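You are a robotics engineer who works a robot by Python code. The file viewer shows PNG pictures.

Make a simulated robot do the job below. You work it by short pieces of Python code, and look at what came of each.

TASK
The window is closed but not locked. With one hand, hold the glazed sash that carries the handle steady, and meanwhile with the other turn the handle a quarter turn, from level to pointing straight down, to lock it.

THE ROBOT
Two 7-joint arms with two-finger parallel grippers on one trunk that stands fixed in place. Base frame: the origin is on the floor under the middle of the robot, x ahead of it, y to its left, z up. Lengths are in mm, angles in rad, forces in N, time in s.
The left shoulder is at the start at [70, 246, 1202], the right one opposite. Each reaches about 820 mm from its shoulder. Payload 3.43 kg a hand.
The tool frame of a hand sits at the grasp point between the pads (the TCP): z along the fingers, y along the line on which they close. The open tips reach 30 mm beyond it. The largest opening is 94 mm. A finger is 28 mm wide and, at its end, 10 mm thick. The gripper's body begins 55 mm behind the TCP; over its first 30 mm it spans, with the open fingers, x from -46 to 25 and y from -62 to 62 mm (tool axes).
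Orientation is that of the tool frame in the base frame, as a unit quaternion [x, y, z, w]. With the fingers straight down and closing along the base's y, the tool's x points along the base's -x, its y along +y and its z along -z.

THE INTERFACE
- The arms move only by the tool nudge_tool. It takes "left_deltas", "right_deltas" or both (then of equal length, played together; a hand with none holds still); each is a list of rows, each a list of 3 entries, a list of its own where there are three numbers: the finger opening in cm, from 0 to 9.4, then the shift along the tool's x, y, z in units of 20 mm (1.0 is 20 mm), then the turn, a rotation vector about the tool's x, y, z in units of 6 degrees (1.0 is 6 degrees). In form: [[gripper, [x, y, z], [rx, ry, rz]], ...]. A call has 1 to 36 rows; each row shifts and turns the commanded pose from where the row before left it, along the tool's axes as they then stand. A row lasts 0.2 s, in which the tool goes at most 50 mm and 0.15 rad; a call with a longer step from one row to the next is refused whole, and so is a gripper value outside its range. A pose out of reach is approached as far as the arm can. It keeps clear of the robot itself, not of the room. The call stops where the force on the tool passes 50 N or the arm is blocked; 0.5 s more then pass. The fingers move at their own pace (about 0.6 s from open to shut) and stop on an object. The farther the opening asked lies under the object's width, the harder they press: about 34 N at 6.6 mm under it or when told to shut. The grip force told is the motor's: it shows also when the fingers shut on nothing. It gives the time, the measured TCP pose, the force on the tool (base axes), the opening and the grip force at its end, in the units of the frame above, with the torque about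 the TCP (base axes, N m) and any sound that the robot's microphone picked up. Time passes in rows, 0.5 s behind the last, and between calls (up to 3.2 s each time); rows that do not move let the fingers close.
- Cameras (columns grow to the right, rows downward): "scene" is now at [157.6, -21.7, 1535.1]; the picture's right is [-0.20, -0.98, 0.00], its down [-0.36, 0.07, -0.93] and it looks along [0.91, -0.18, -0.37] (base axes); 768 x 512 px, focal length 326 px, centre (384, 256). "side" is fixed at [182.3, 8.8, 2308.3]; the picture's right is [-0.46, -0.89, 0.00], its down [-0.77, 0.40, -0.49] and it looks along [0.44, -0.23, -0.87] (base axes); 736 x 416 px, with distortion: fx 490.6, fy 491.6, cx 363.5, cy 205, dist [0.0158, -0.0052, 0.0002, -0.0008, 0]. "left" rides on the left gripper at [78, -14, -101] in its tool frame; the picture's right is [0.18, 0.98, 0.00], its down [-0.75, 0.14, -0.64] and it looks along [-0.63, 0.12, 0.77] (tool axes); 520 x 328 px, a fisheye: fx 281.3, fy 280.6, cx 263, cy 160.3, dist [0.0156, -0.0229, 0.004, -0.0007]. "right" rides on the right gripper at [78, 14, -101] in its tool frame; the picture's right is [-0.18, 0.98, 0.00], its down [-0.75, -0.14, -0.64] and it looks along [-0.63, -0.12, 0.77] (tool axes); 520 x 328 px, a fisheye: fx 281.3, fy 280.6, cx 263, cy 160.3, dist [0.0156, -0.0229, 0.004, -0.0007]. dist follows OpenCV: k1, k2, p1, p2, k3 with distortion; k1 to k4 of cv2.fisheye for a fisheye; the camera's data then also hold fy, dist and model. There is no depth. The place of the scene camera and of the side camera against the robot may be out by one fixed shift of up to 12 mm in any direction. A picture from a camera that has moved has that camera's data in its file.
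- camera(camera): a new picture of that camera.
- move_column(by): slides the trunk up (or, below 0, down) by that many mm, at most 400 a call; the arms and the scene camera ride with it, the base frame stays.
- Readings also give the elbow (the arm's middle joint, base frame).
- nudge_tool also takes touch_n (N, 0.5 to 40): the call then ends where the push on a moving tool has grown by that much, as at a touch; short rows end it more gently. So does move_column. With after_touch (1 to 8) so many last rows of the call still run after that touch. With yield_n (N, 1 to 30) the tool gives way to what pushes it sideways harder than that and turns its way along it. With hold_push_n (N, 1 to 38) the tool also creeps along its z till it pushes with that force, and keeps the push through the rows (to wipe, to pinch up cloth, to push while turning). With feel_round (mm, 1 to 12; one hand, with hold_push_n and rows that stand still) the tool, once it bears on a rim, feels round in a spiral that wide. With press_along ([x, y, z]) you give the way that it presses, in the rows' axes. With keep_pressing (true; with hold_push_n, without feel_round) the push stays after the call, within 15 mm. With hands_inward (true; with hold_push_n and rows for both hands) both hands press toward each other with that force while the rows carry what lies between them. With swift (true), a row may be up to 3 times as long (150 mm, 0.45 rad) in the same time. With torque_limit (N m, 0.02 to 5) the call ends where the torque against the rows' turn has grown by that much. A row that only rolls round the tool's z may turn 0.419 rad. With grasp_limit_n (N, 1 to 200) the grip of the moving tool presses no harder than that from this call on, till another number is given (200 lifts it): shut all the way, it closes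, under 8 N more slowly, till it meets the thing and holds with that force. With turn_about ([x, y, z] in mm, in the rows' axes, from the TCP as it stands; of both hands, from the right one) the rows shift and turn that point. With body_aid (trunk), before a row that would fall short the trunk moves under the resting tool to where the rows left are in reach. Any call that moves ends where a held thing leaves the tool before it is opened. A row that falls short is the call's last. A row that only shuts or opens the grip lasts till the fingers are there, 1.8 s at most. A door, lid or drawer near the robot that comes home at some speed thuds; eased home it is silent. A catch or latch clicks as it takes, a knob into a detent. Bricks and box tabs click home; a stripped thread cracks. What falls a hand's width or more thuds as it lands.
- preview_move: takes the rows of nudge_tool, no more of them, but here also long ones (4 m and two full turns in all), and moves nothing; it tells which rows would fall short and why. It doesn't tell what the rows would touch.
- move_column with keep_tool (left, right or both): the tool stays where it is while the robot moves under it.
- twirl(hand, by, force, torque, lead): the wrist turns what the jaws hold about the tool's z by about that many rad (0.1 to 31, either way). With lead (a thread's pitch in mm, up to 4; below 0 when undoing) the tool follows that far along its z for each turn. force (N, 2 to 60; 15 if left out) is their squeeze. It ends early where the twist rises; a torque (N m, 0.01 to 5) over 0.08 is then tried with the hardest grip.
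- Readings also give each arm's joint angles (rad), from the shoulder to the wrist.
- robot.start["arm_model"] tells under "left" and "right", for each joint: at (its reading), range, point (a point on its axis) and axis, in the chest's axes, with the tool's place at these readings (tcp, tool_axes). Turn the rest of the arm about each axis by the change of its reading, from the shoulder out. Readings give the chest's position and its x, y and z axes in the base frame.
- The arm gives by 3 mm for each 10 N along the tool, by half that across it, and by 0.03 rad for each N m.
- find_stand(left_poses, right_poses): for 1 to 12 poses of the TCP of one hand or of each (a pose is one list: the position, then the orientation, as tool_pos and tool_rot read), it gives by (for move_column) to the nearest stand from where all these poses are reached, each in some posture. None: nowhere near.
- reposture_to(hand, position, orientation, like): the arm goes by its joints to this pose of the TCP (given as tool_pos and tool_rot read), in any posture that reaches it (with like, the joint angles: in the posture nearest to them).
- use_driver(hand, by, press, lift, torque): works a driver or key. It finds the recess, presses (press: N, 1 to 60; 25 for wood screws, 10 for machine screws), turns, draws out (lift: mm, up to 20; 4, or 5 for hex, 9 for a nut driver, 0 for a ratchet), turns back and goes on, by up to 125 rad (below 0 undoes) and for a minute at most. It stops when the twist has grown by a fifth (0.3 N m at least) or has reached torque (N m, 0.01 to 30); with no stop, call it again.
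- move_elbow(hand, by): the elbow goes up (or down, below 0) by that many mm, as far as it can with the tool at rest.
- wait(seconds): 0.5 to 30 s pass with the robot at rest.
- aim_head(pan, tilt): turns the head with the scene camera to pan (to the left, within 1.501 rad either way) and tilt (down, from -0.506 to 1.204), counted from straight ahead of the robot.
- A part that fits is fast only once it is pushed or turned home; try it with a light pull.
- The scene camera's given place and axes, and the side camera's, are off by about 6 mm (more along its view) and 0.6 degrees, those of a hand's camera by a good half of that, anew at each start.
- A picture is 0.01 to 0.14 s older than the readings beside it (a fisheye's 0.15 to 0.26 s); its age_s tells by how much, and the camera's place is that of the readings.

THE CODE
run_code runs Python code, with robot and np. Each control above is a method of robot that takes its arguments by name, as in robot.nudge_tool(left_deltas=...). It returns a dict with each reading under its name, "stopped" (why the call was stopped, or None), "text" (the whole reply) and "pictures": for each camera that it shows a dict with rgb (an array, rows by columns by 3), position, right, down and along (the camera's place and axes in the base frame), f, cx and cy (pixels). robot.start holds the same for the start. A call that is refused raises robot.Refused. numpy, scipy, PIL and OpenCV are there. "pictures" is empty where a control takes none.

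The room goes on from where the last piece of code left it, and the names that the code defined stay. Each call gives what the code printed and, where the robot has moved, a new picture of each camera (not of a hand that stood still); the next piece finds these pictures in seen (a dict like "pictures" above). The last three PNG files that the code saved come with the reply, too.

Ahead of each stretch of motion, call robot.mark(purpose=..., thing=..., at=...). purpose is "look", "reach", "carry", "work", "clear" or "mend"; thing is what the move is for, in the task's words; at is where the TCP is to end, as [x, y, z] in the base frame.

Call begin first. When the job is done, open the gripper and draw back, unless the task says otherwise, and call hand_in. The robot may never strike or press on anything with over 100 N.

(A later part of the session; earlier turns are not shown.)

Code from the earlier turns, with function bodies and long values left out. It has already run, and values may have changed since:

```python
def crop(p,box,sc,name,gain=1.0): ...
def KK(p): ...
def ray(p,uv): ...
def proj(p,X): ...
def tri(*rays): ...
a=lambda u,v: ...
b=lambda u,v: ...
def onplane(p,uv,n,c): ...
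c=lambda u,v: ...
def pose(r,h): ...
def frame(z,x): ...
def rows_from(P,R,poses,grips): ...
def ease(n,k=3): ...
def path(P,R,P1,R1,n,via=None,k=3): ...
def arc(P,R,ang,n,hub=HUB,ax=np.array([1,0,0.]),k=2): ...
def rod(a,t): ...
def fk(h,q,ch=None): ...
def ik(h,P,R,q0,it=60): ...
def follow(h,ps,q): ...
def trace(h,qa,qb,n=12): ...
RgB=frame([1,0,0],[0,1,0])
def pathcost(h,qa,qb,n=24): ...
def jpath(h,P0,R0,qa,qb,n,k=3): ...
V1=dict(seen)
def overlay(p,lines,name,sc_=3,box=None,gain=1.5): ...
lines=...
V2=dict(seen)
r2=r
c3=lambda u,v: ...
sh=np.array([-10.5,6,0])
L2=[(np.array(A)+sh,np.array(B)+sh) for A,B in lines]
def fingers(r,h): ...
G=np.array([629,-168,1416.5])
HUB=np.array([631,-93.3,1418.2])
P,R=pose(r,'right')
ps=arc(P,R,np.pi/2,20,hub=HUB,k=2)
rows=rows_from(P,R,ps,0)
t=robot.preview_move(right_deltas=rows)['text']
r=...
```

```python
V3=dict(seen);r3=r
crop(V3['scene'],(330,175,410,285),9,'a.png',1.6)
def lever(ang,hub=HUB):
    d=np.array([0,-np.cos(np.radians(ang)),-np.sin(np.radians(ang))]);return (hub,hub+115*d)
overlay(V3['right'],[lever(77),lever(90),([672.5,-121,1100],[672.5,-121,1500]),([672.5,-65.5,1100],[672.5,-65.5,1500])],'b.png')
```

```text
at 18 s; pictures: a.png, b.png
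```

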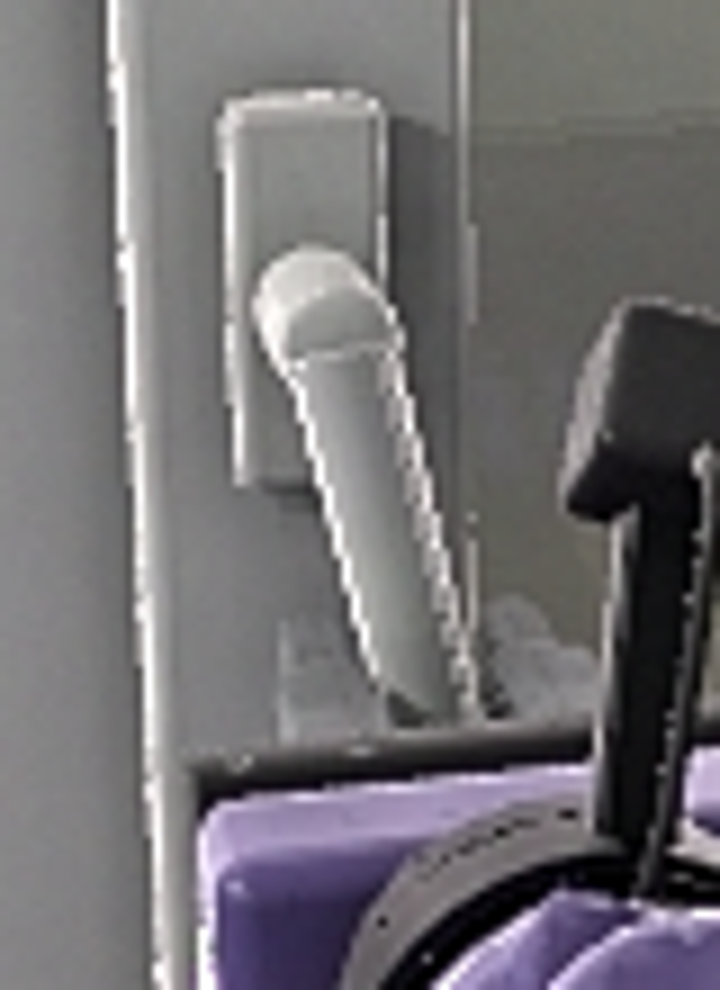

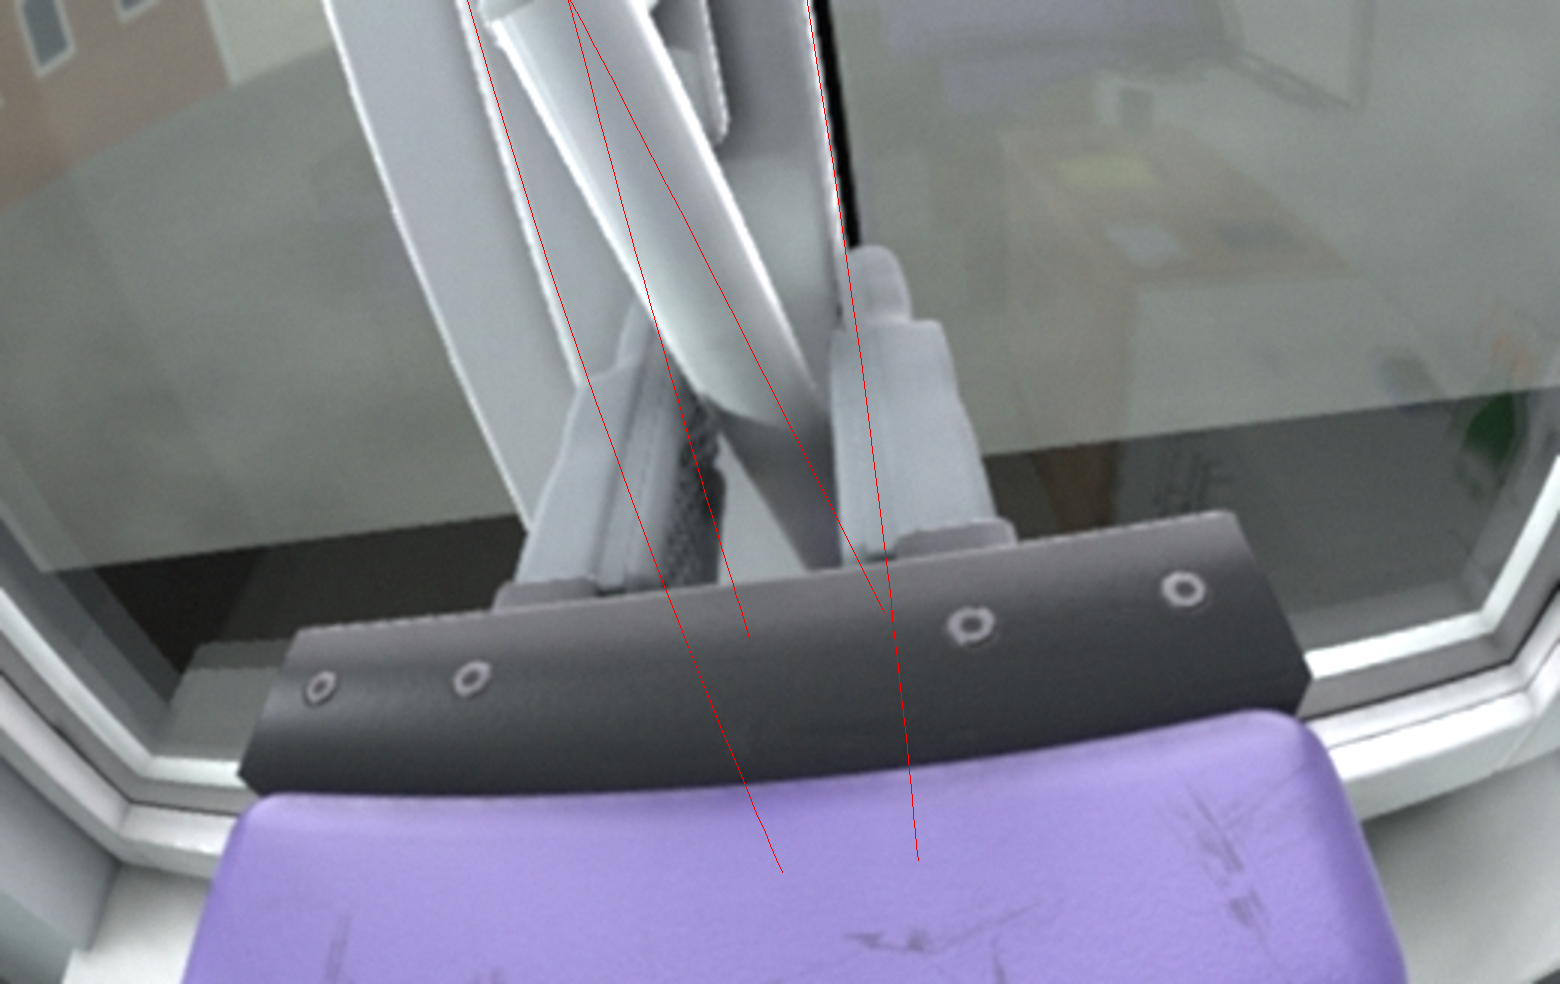

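```python
Pc,Rc=ps[-1]
ps2=arc(Pc,Rc,np.radians(12.5),6,hub=HUB,k=1)
robot.mark(purpose='work',thing='turn the handle to straight down',at=[631,-93.3,1345])
r=robot.nudge_tool(right_deltas=rows_from(Pc,Rc,ps2,0));print(r['text'])
V4={k:robot.camera(camera=k)['pictures'][k] for k in ('scene','right')}
crop(V4['scene'],(330,175,410,285),9,'a.png',1.6)
overlay(V4['right'],[lever(85),lever(90),([672.5,-121,1100],[672.5,-121,1500]),([672.5,-65.5,1100],[672.5,-65.5,1500])],'b.png')
```

```text
time: 19.5
left_tool_pos: [642.2, -108.1, 1176.4]
left_tool_rot: [0.526, 0.471, 0.474, 0.526]
left_force: [-16.5, 7.1, -0.5]
left_still pressing with: 16
left_wrist_torque: [0.0, 0.03, 0.42]
left_opening: 0.0
left_gripper_force: 26.7
left_joint angles: [1.696, 0.059, 1.36, 1.447, -0.342, 1.496, 2.902]
left_elbow: [358.4, 234.7, 1231.9]
right_tool_pos: [630.4, -94.6, 1346.1]
right_tool_rot: [0.704, -0.074, 0.704, -0.063]
right_force: [1.7, -23.8, 2.8]
right_wrist_torque: [-1.06, -0.19, 0.08]
right_opening: 26.0
right_gripper_force: 33.8
right_joint angles: [2.035, 0.606, 1.463, 1.817, 0.021, 1.443, 1.278]
right_elbow: [298.1, -387.1, 1313.2]
right joints allow a turn about the tool's z of: [2.618, -5.585]
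trunk travel left (down, up): [-782.0, 58.0]
chest position: [-4.2, -4.7, 1201.5]
chest axes: [[1.0, -0.0003, 0.0035], [0.0003, 1.0, 0.0047], [-0.0035, -0.0047, 1.0]]
head pan, tilt: [-0.199, 0.375]
at 20 s; pictures: scene, right, side, a.png, b.png
```

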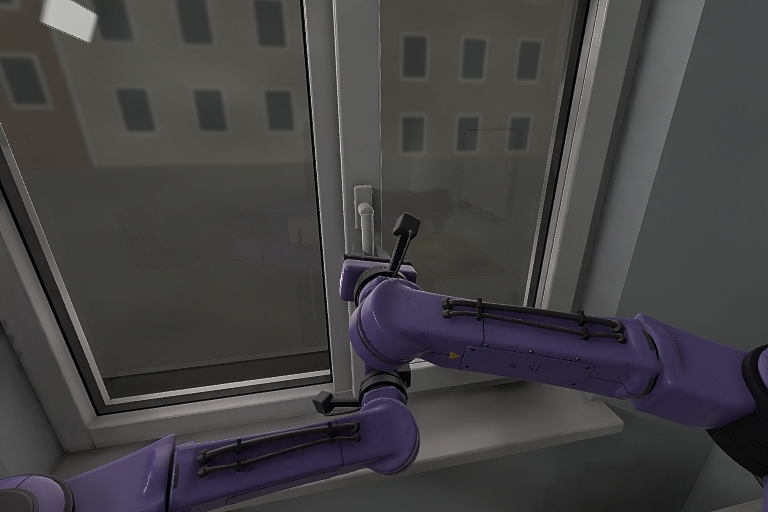

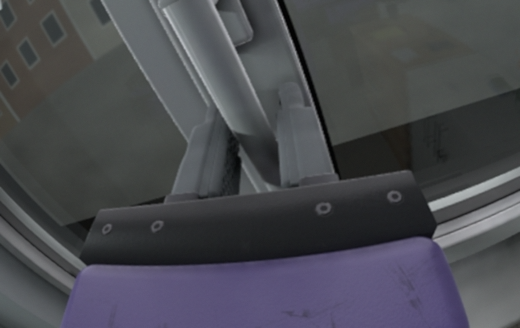

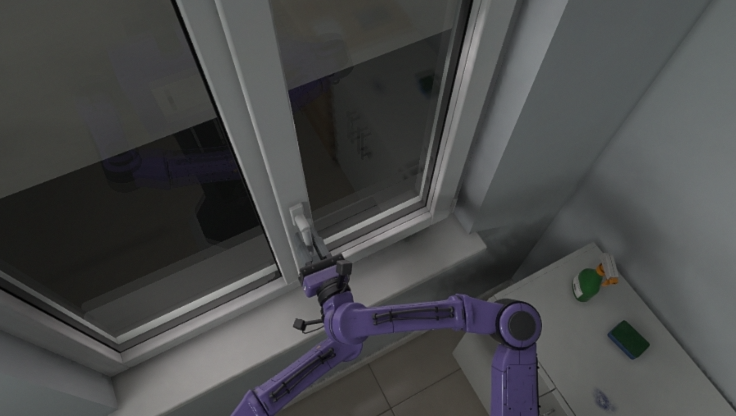

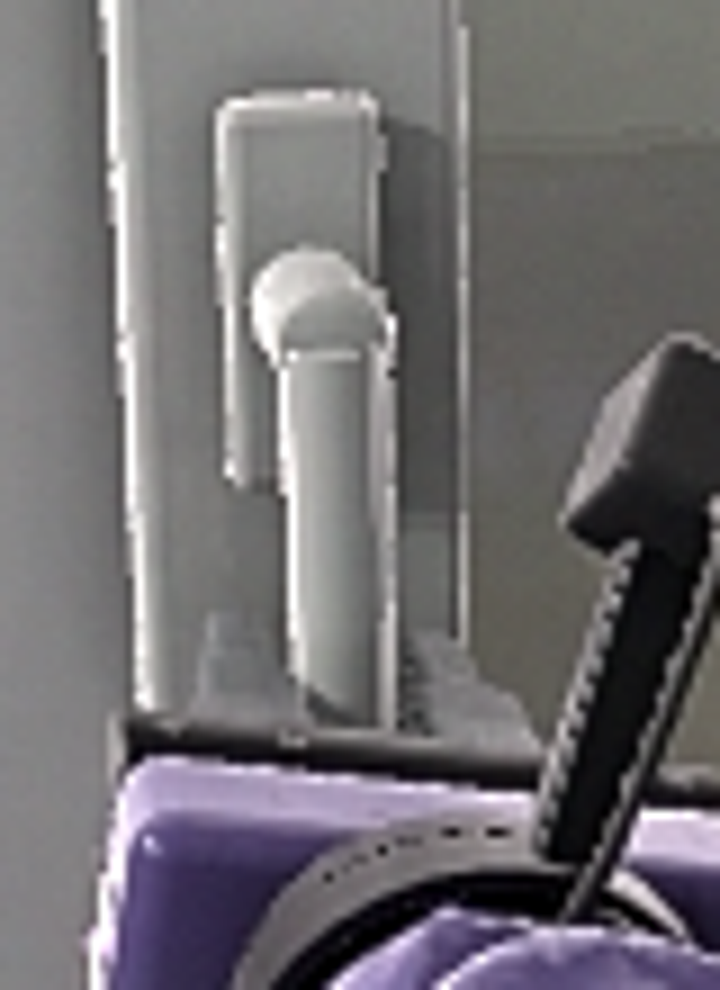

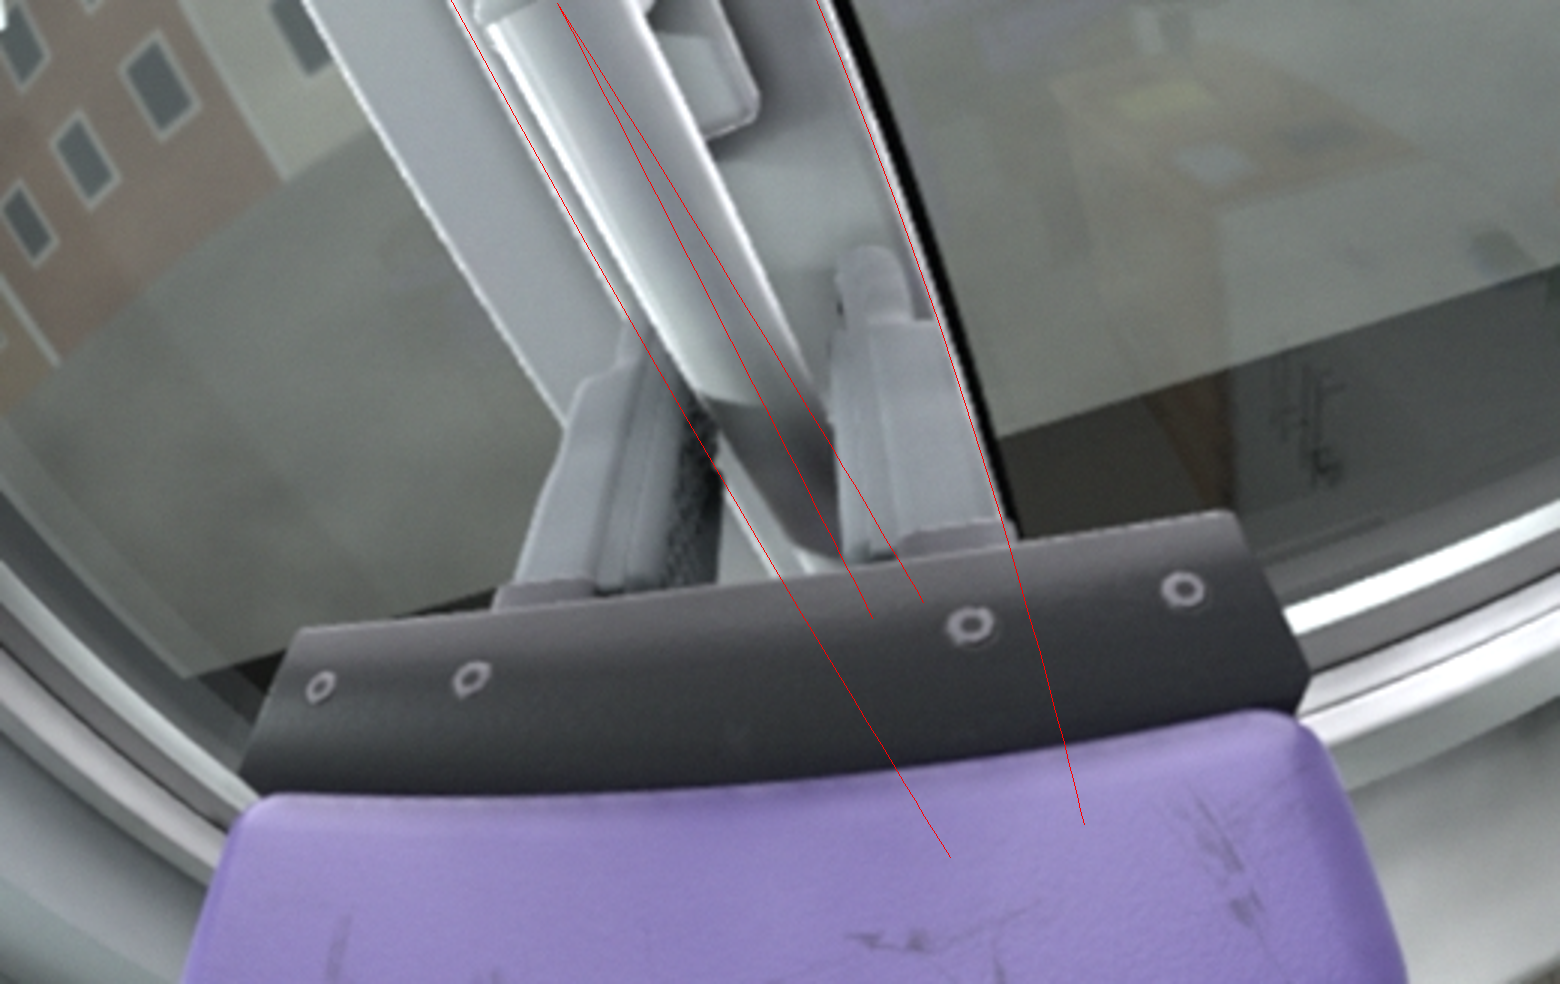

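```python
def angle(p,A,B,x):
    a=onplane(p,A,[1,0,0],x);b=onplane(p,B,[1,0,0],x);d=b-a
    return round(float(np.degrees(np.arctan2(-d[2],-d[1]))),1)
g=np.mean([robot.camera(camera='scene')['pictures']['scene']['rgb'].astype(float).mean(2) for _ in range(3)],0)
print('   ',np.arange(358,378))
for v in range(216,252,3): print(v,g[v,358:378].round().astype(int))
s9=lambda u,v:(330+u/9-.5,175+v/9-.5)
p=V4['scene']
print('lever',angle(p,s9(282,380),s9(297,680),640),angle(p,s9(382,380),s9(390,680),640),'stile',angle(p,s9(110,5),s9(148,700),683),angle(p,s9(460,30),s9(462,640),683))
p=V4['right']
print('lever',angle(p,c3(494,40),c3(688,382),631),angle(p,c3(642,5),c3(812,385),631),'stile',angle(p,c3(825,5),c3(995,490),672.5))
```

```text
[358 359 360 361 362 363 364 365 366 367 368 369 370 371 372 373 374 375 376 377]
216 [ 68  67  61 171 118 111 106  97  90  83  73  69  62  94 122  35  38  46  47  47]
219 [ 70  69  62 203 116 113 106  98  91  84  74  70  61  97 102  91  37  46  46  47]
222 [ 69  71  63 181 123 112 107  99  92  84  75  71  61  97  95  90  37  45  46  47]
225 [ 69  70  63 166 145 114 109  99  92  84  75  71  62  96  93 107  39  45  47  47]
228 [ 57  59  49 125 162 114 109  99  94  86  78  72  62  91  88  85  37  45  47  48]
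231 [ 66  66  62  52 196 114 111 101  94  87  78  72  63  83  91 110  43  49  49  50]
234 [ 68  67  63  55 201 115 112 102  95  87  79  73  66  62  92 107  56  63  64  65]
237 [ 68  67  65  56 187 116 112 102  95  88  79  72  66  61  86  92  60  65  65  66]
240 [ 66  64  63  52 170 115 111 104  95  88  79  72  67  62  80 105  58  63  65  65]
243 [ 67  64  57  48 147 130 110 103  95  88  79  70  66  57  72 128  52  60  62  62]
246 [ 63  67  58  46 106 138 109 100  92  84  76  69  61  49  95 120  43  49  71  79]
249 [ 68  65  63  61 106 136 105  97  88  79  72  62  58  46  92 116  45  57  45  63]
lever 89.0 89.6 stile 89.8 90.3
lever 89.4 91.2 stile 90.2
at 20 s; pictures: none, as the robot has not moved
```

```python
Pc,Rc=ps2[-1]
E=Pc+[-100,-13,0]
pp=[(Pc+[0,-4,0],Rc),(Pc+[0,-9,0],Rc),(Pc+[0,-12,0],Rc)]+path(Pc+[0,-12,0],Rc,E,Rc,7,k=2)
robot.mark(purpose='clear',thing='the handle',at=[float(v) for v in E])
r=robot.nudge_tool(right_deltas=rows_from(Pc,Rc,pp,7.0));print(r['text'])
if not r['stopped']:
    P,R=pose(r,'left');E=P+R.apply([0,0,-95])
    robot.mark(purpose='clear',thing='the glazed sash',at=[float(v) for v in E])
    r=robot.nudge_tool(left_deltas=rows_from(P,R,path(P,R,E,R,7,k=2),[0,0,0,0,3,6,7]));print(r['text'])
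p=robot.camera(camera='scene')['pictures']['scene'];V5=p
crop(p,(330,175,410,295),8,'a.png',1.6)
```

```text
time: 22.8
left_tool_pos: [641.4, -105.7, 1176.5]
left_tool_rot: [0.529, 0.468, 0.469, 0.53]
left_force: [-18.1, -0.7, -1.8]
left_still pressing with: 16
left_wrist_torque: [-0.07, 0.02, 0.15]
left_opening: 0.0
left_gripper_force: 26.6
left_joint angles: [1.693, 0.056, 1.363, 1.443, -0.34, 1.477, 2.906]
left_elbow: [358.6, 233.1, 1231.5]
right_tool_pos: [532.3, -91.6, 1343.5]
right_tool_rot: [0.706, -0.076, 0.7, -0.077]
right_force: [0.6, 0.8, -0.2]
right_wrist_torque: [-0.02, -0.01, 0.02]
right_opening: 69.9
right_gripper_force: 0.1
right_joint angles: [2.162, 0.731, 1.461, 2.164, 0.028, 1.684, 1.274]
right_elbow: [265.5, -418.9, 1330.7]
right joints allow a turn about the tool's z of: [2.793, -5.061]
trunk travel left (down, up): [-782.0, 58.0]
chest position: [-3.3, 0.1, 1202.3]
chest axes: [[1.0, 0.0, 0.0035], [0.0, 1.0, 0.0003], [-0.0035, -0.0003, 1.0]]
head pan, tilt: [-0.199, 0.375]
time: 24.7
left_tool_pos: [558.3, -93.3, 1176.0]
left_tool_rot: [0.529, 0.47, 0.47, 0.528]
left_force: [-0.5, 0.6, 0.1]
left_wrist_torque: [0.03, -0.02, 0.03]
left_opening: 70.0
left_gripper_force: 0.0
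left_joint angles: [1.676, 0.15, 1.408, 1.796, -0.517, 1.834, 2.73]
left_elbow: [360.7, 261.9, 1228.0]
right_tool_pos: [537.3, -91.3, 1342.6]
right_tool_rot: [0.707, -0.076, 0.698, -0.078]
right_force: [-0.3, -0.7, 0.5]
right_wrist_torque: [0.0, 0.0, 0.02]
right_opening: 69.9
right_gripper_force: 0.1
right_joint angles: [2.162, 0.733, 1.461, 2.164, 0.026, 1.682, 1.276]
right_elbow: [263.7, -418.6, 1332.0]
left joints allow a turn about the tool's z of: [2.967, -1.047]
trunk travel left (down, up): [-781.0, 59.0]
chest position: [-0.1, 0.0, 1201.8]
chest axes: [[1.0, 0.0, -0.0002], [0.0, 1.0, 0.0001], [0.0002, -0.0001, 1.0]]
head pan, tilt: [-0.199, 0.375]
at 25 s; pictures: scene, right, left, side, a.png
```

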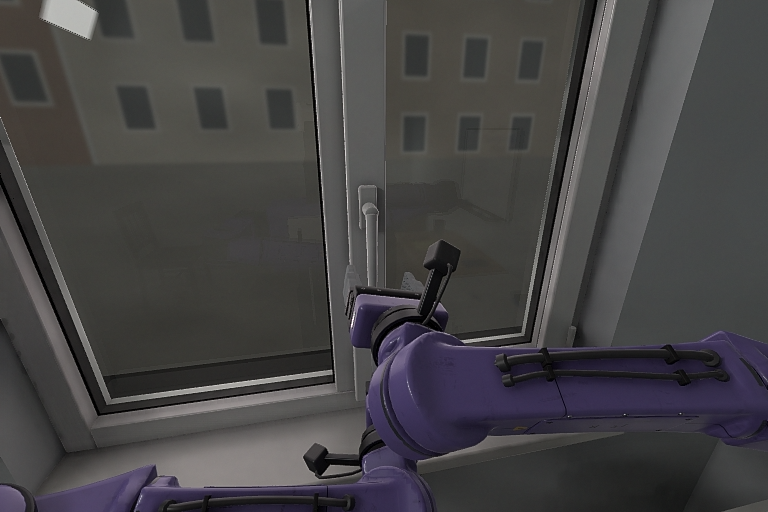

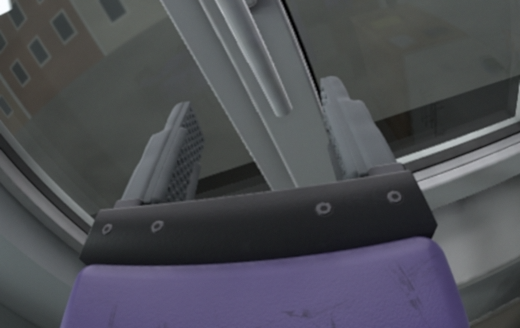

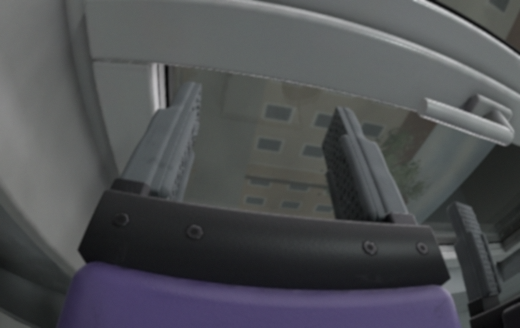

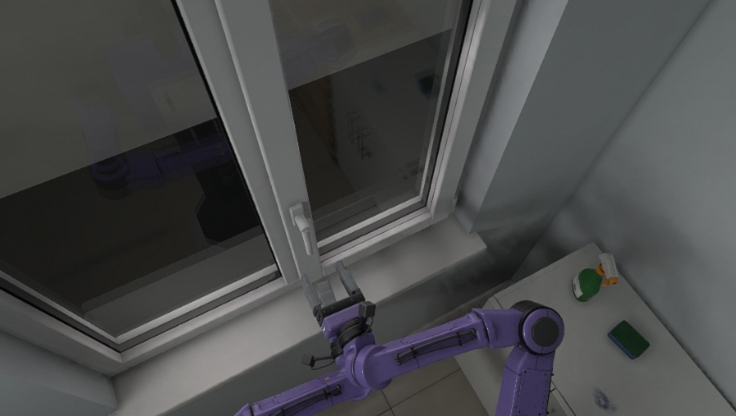

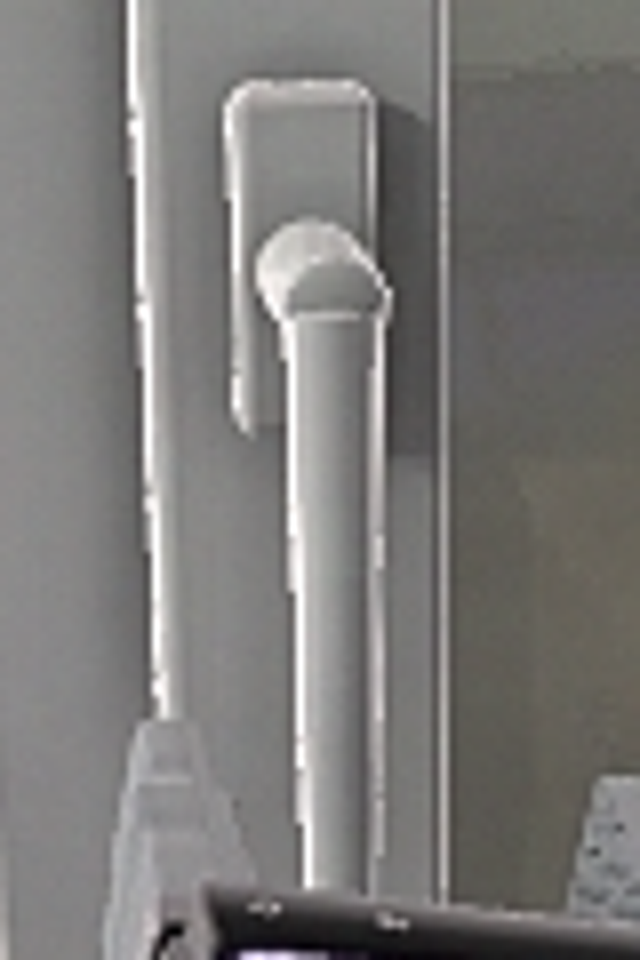

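```python
s8=lambda u,v:(330+u/8-.5,175+v/8-.5)
print('lever',angle(V5,s8(333,340),s8(343,870),640),'stile',angle(V5,s8(444,10),s8(444,890),683))
```

```text
lever 89.8 stile 89.9
at 25 s; pictures: none, as the robot has not moved
```

Request:
hand_in()

```text
Handed in.
```

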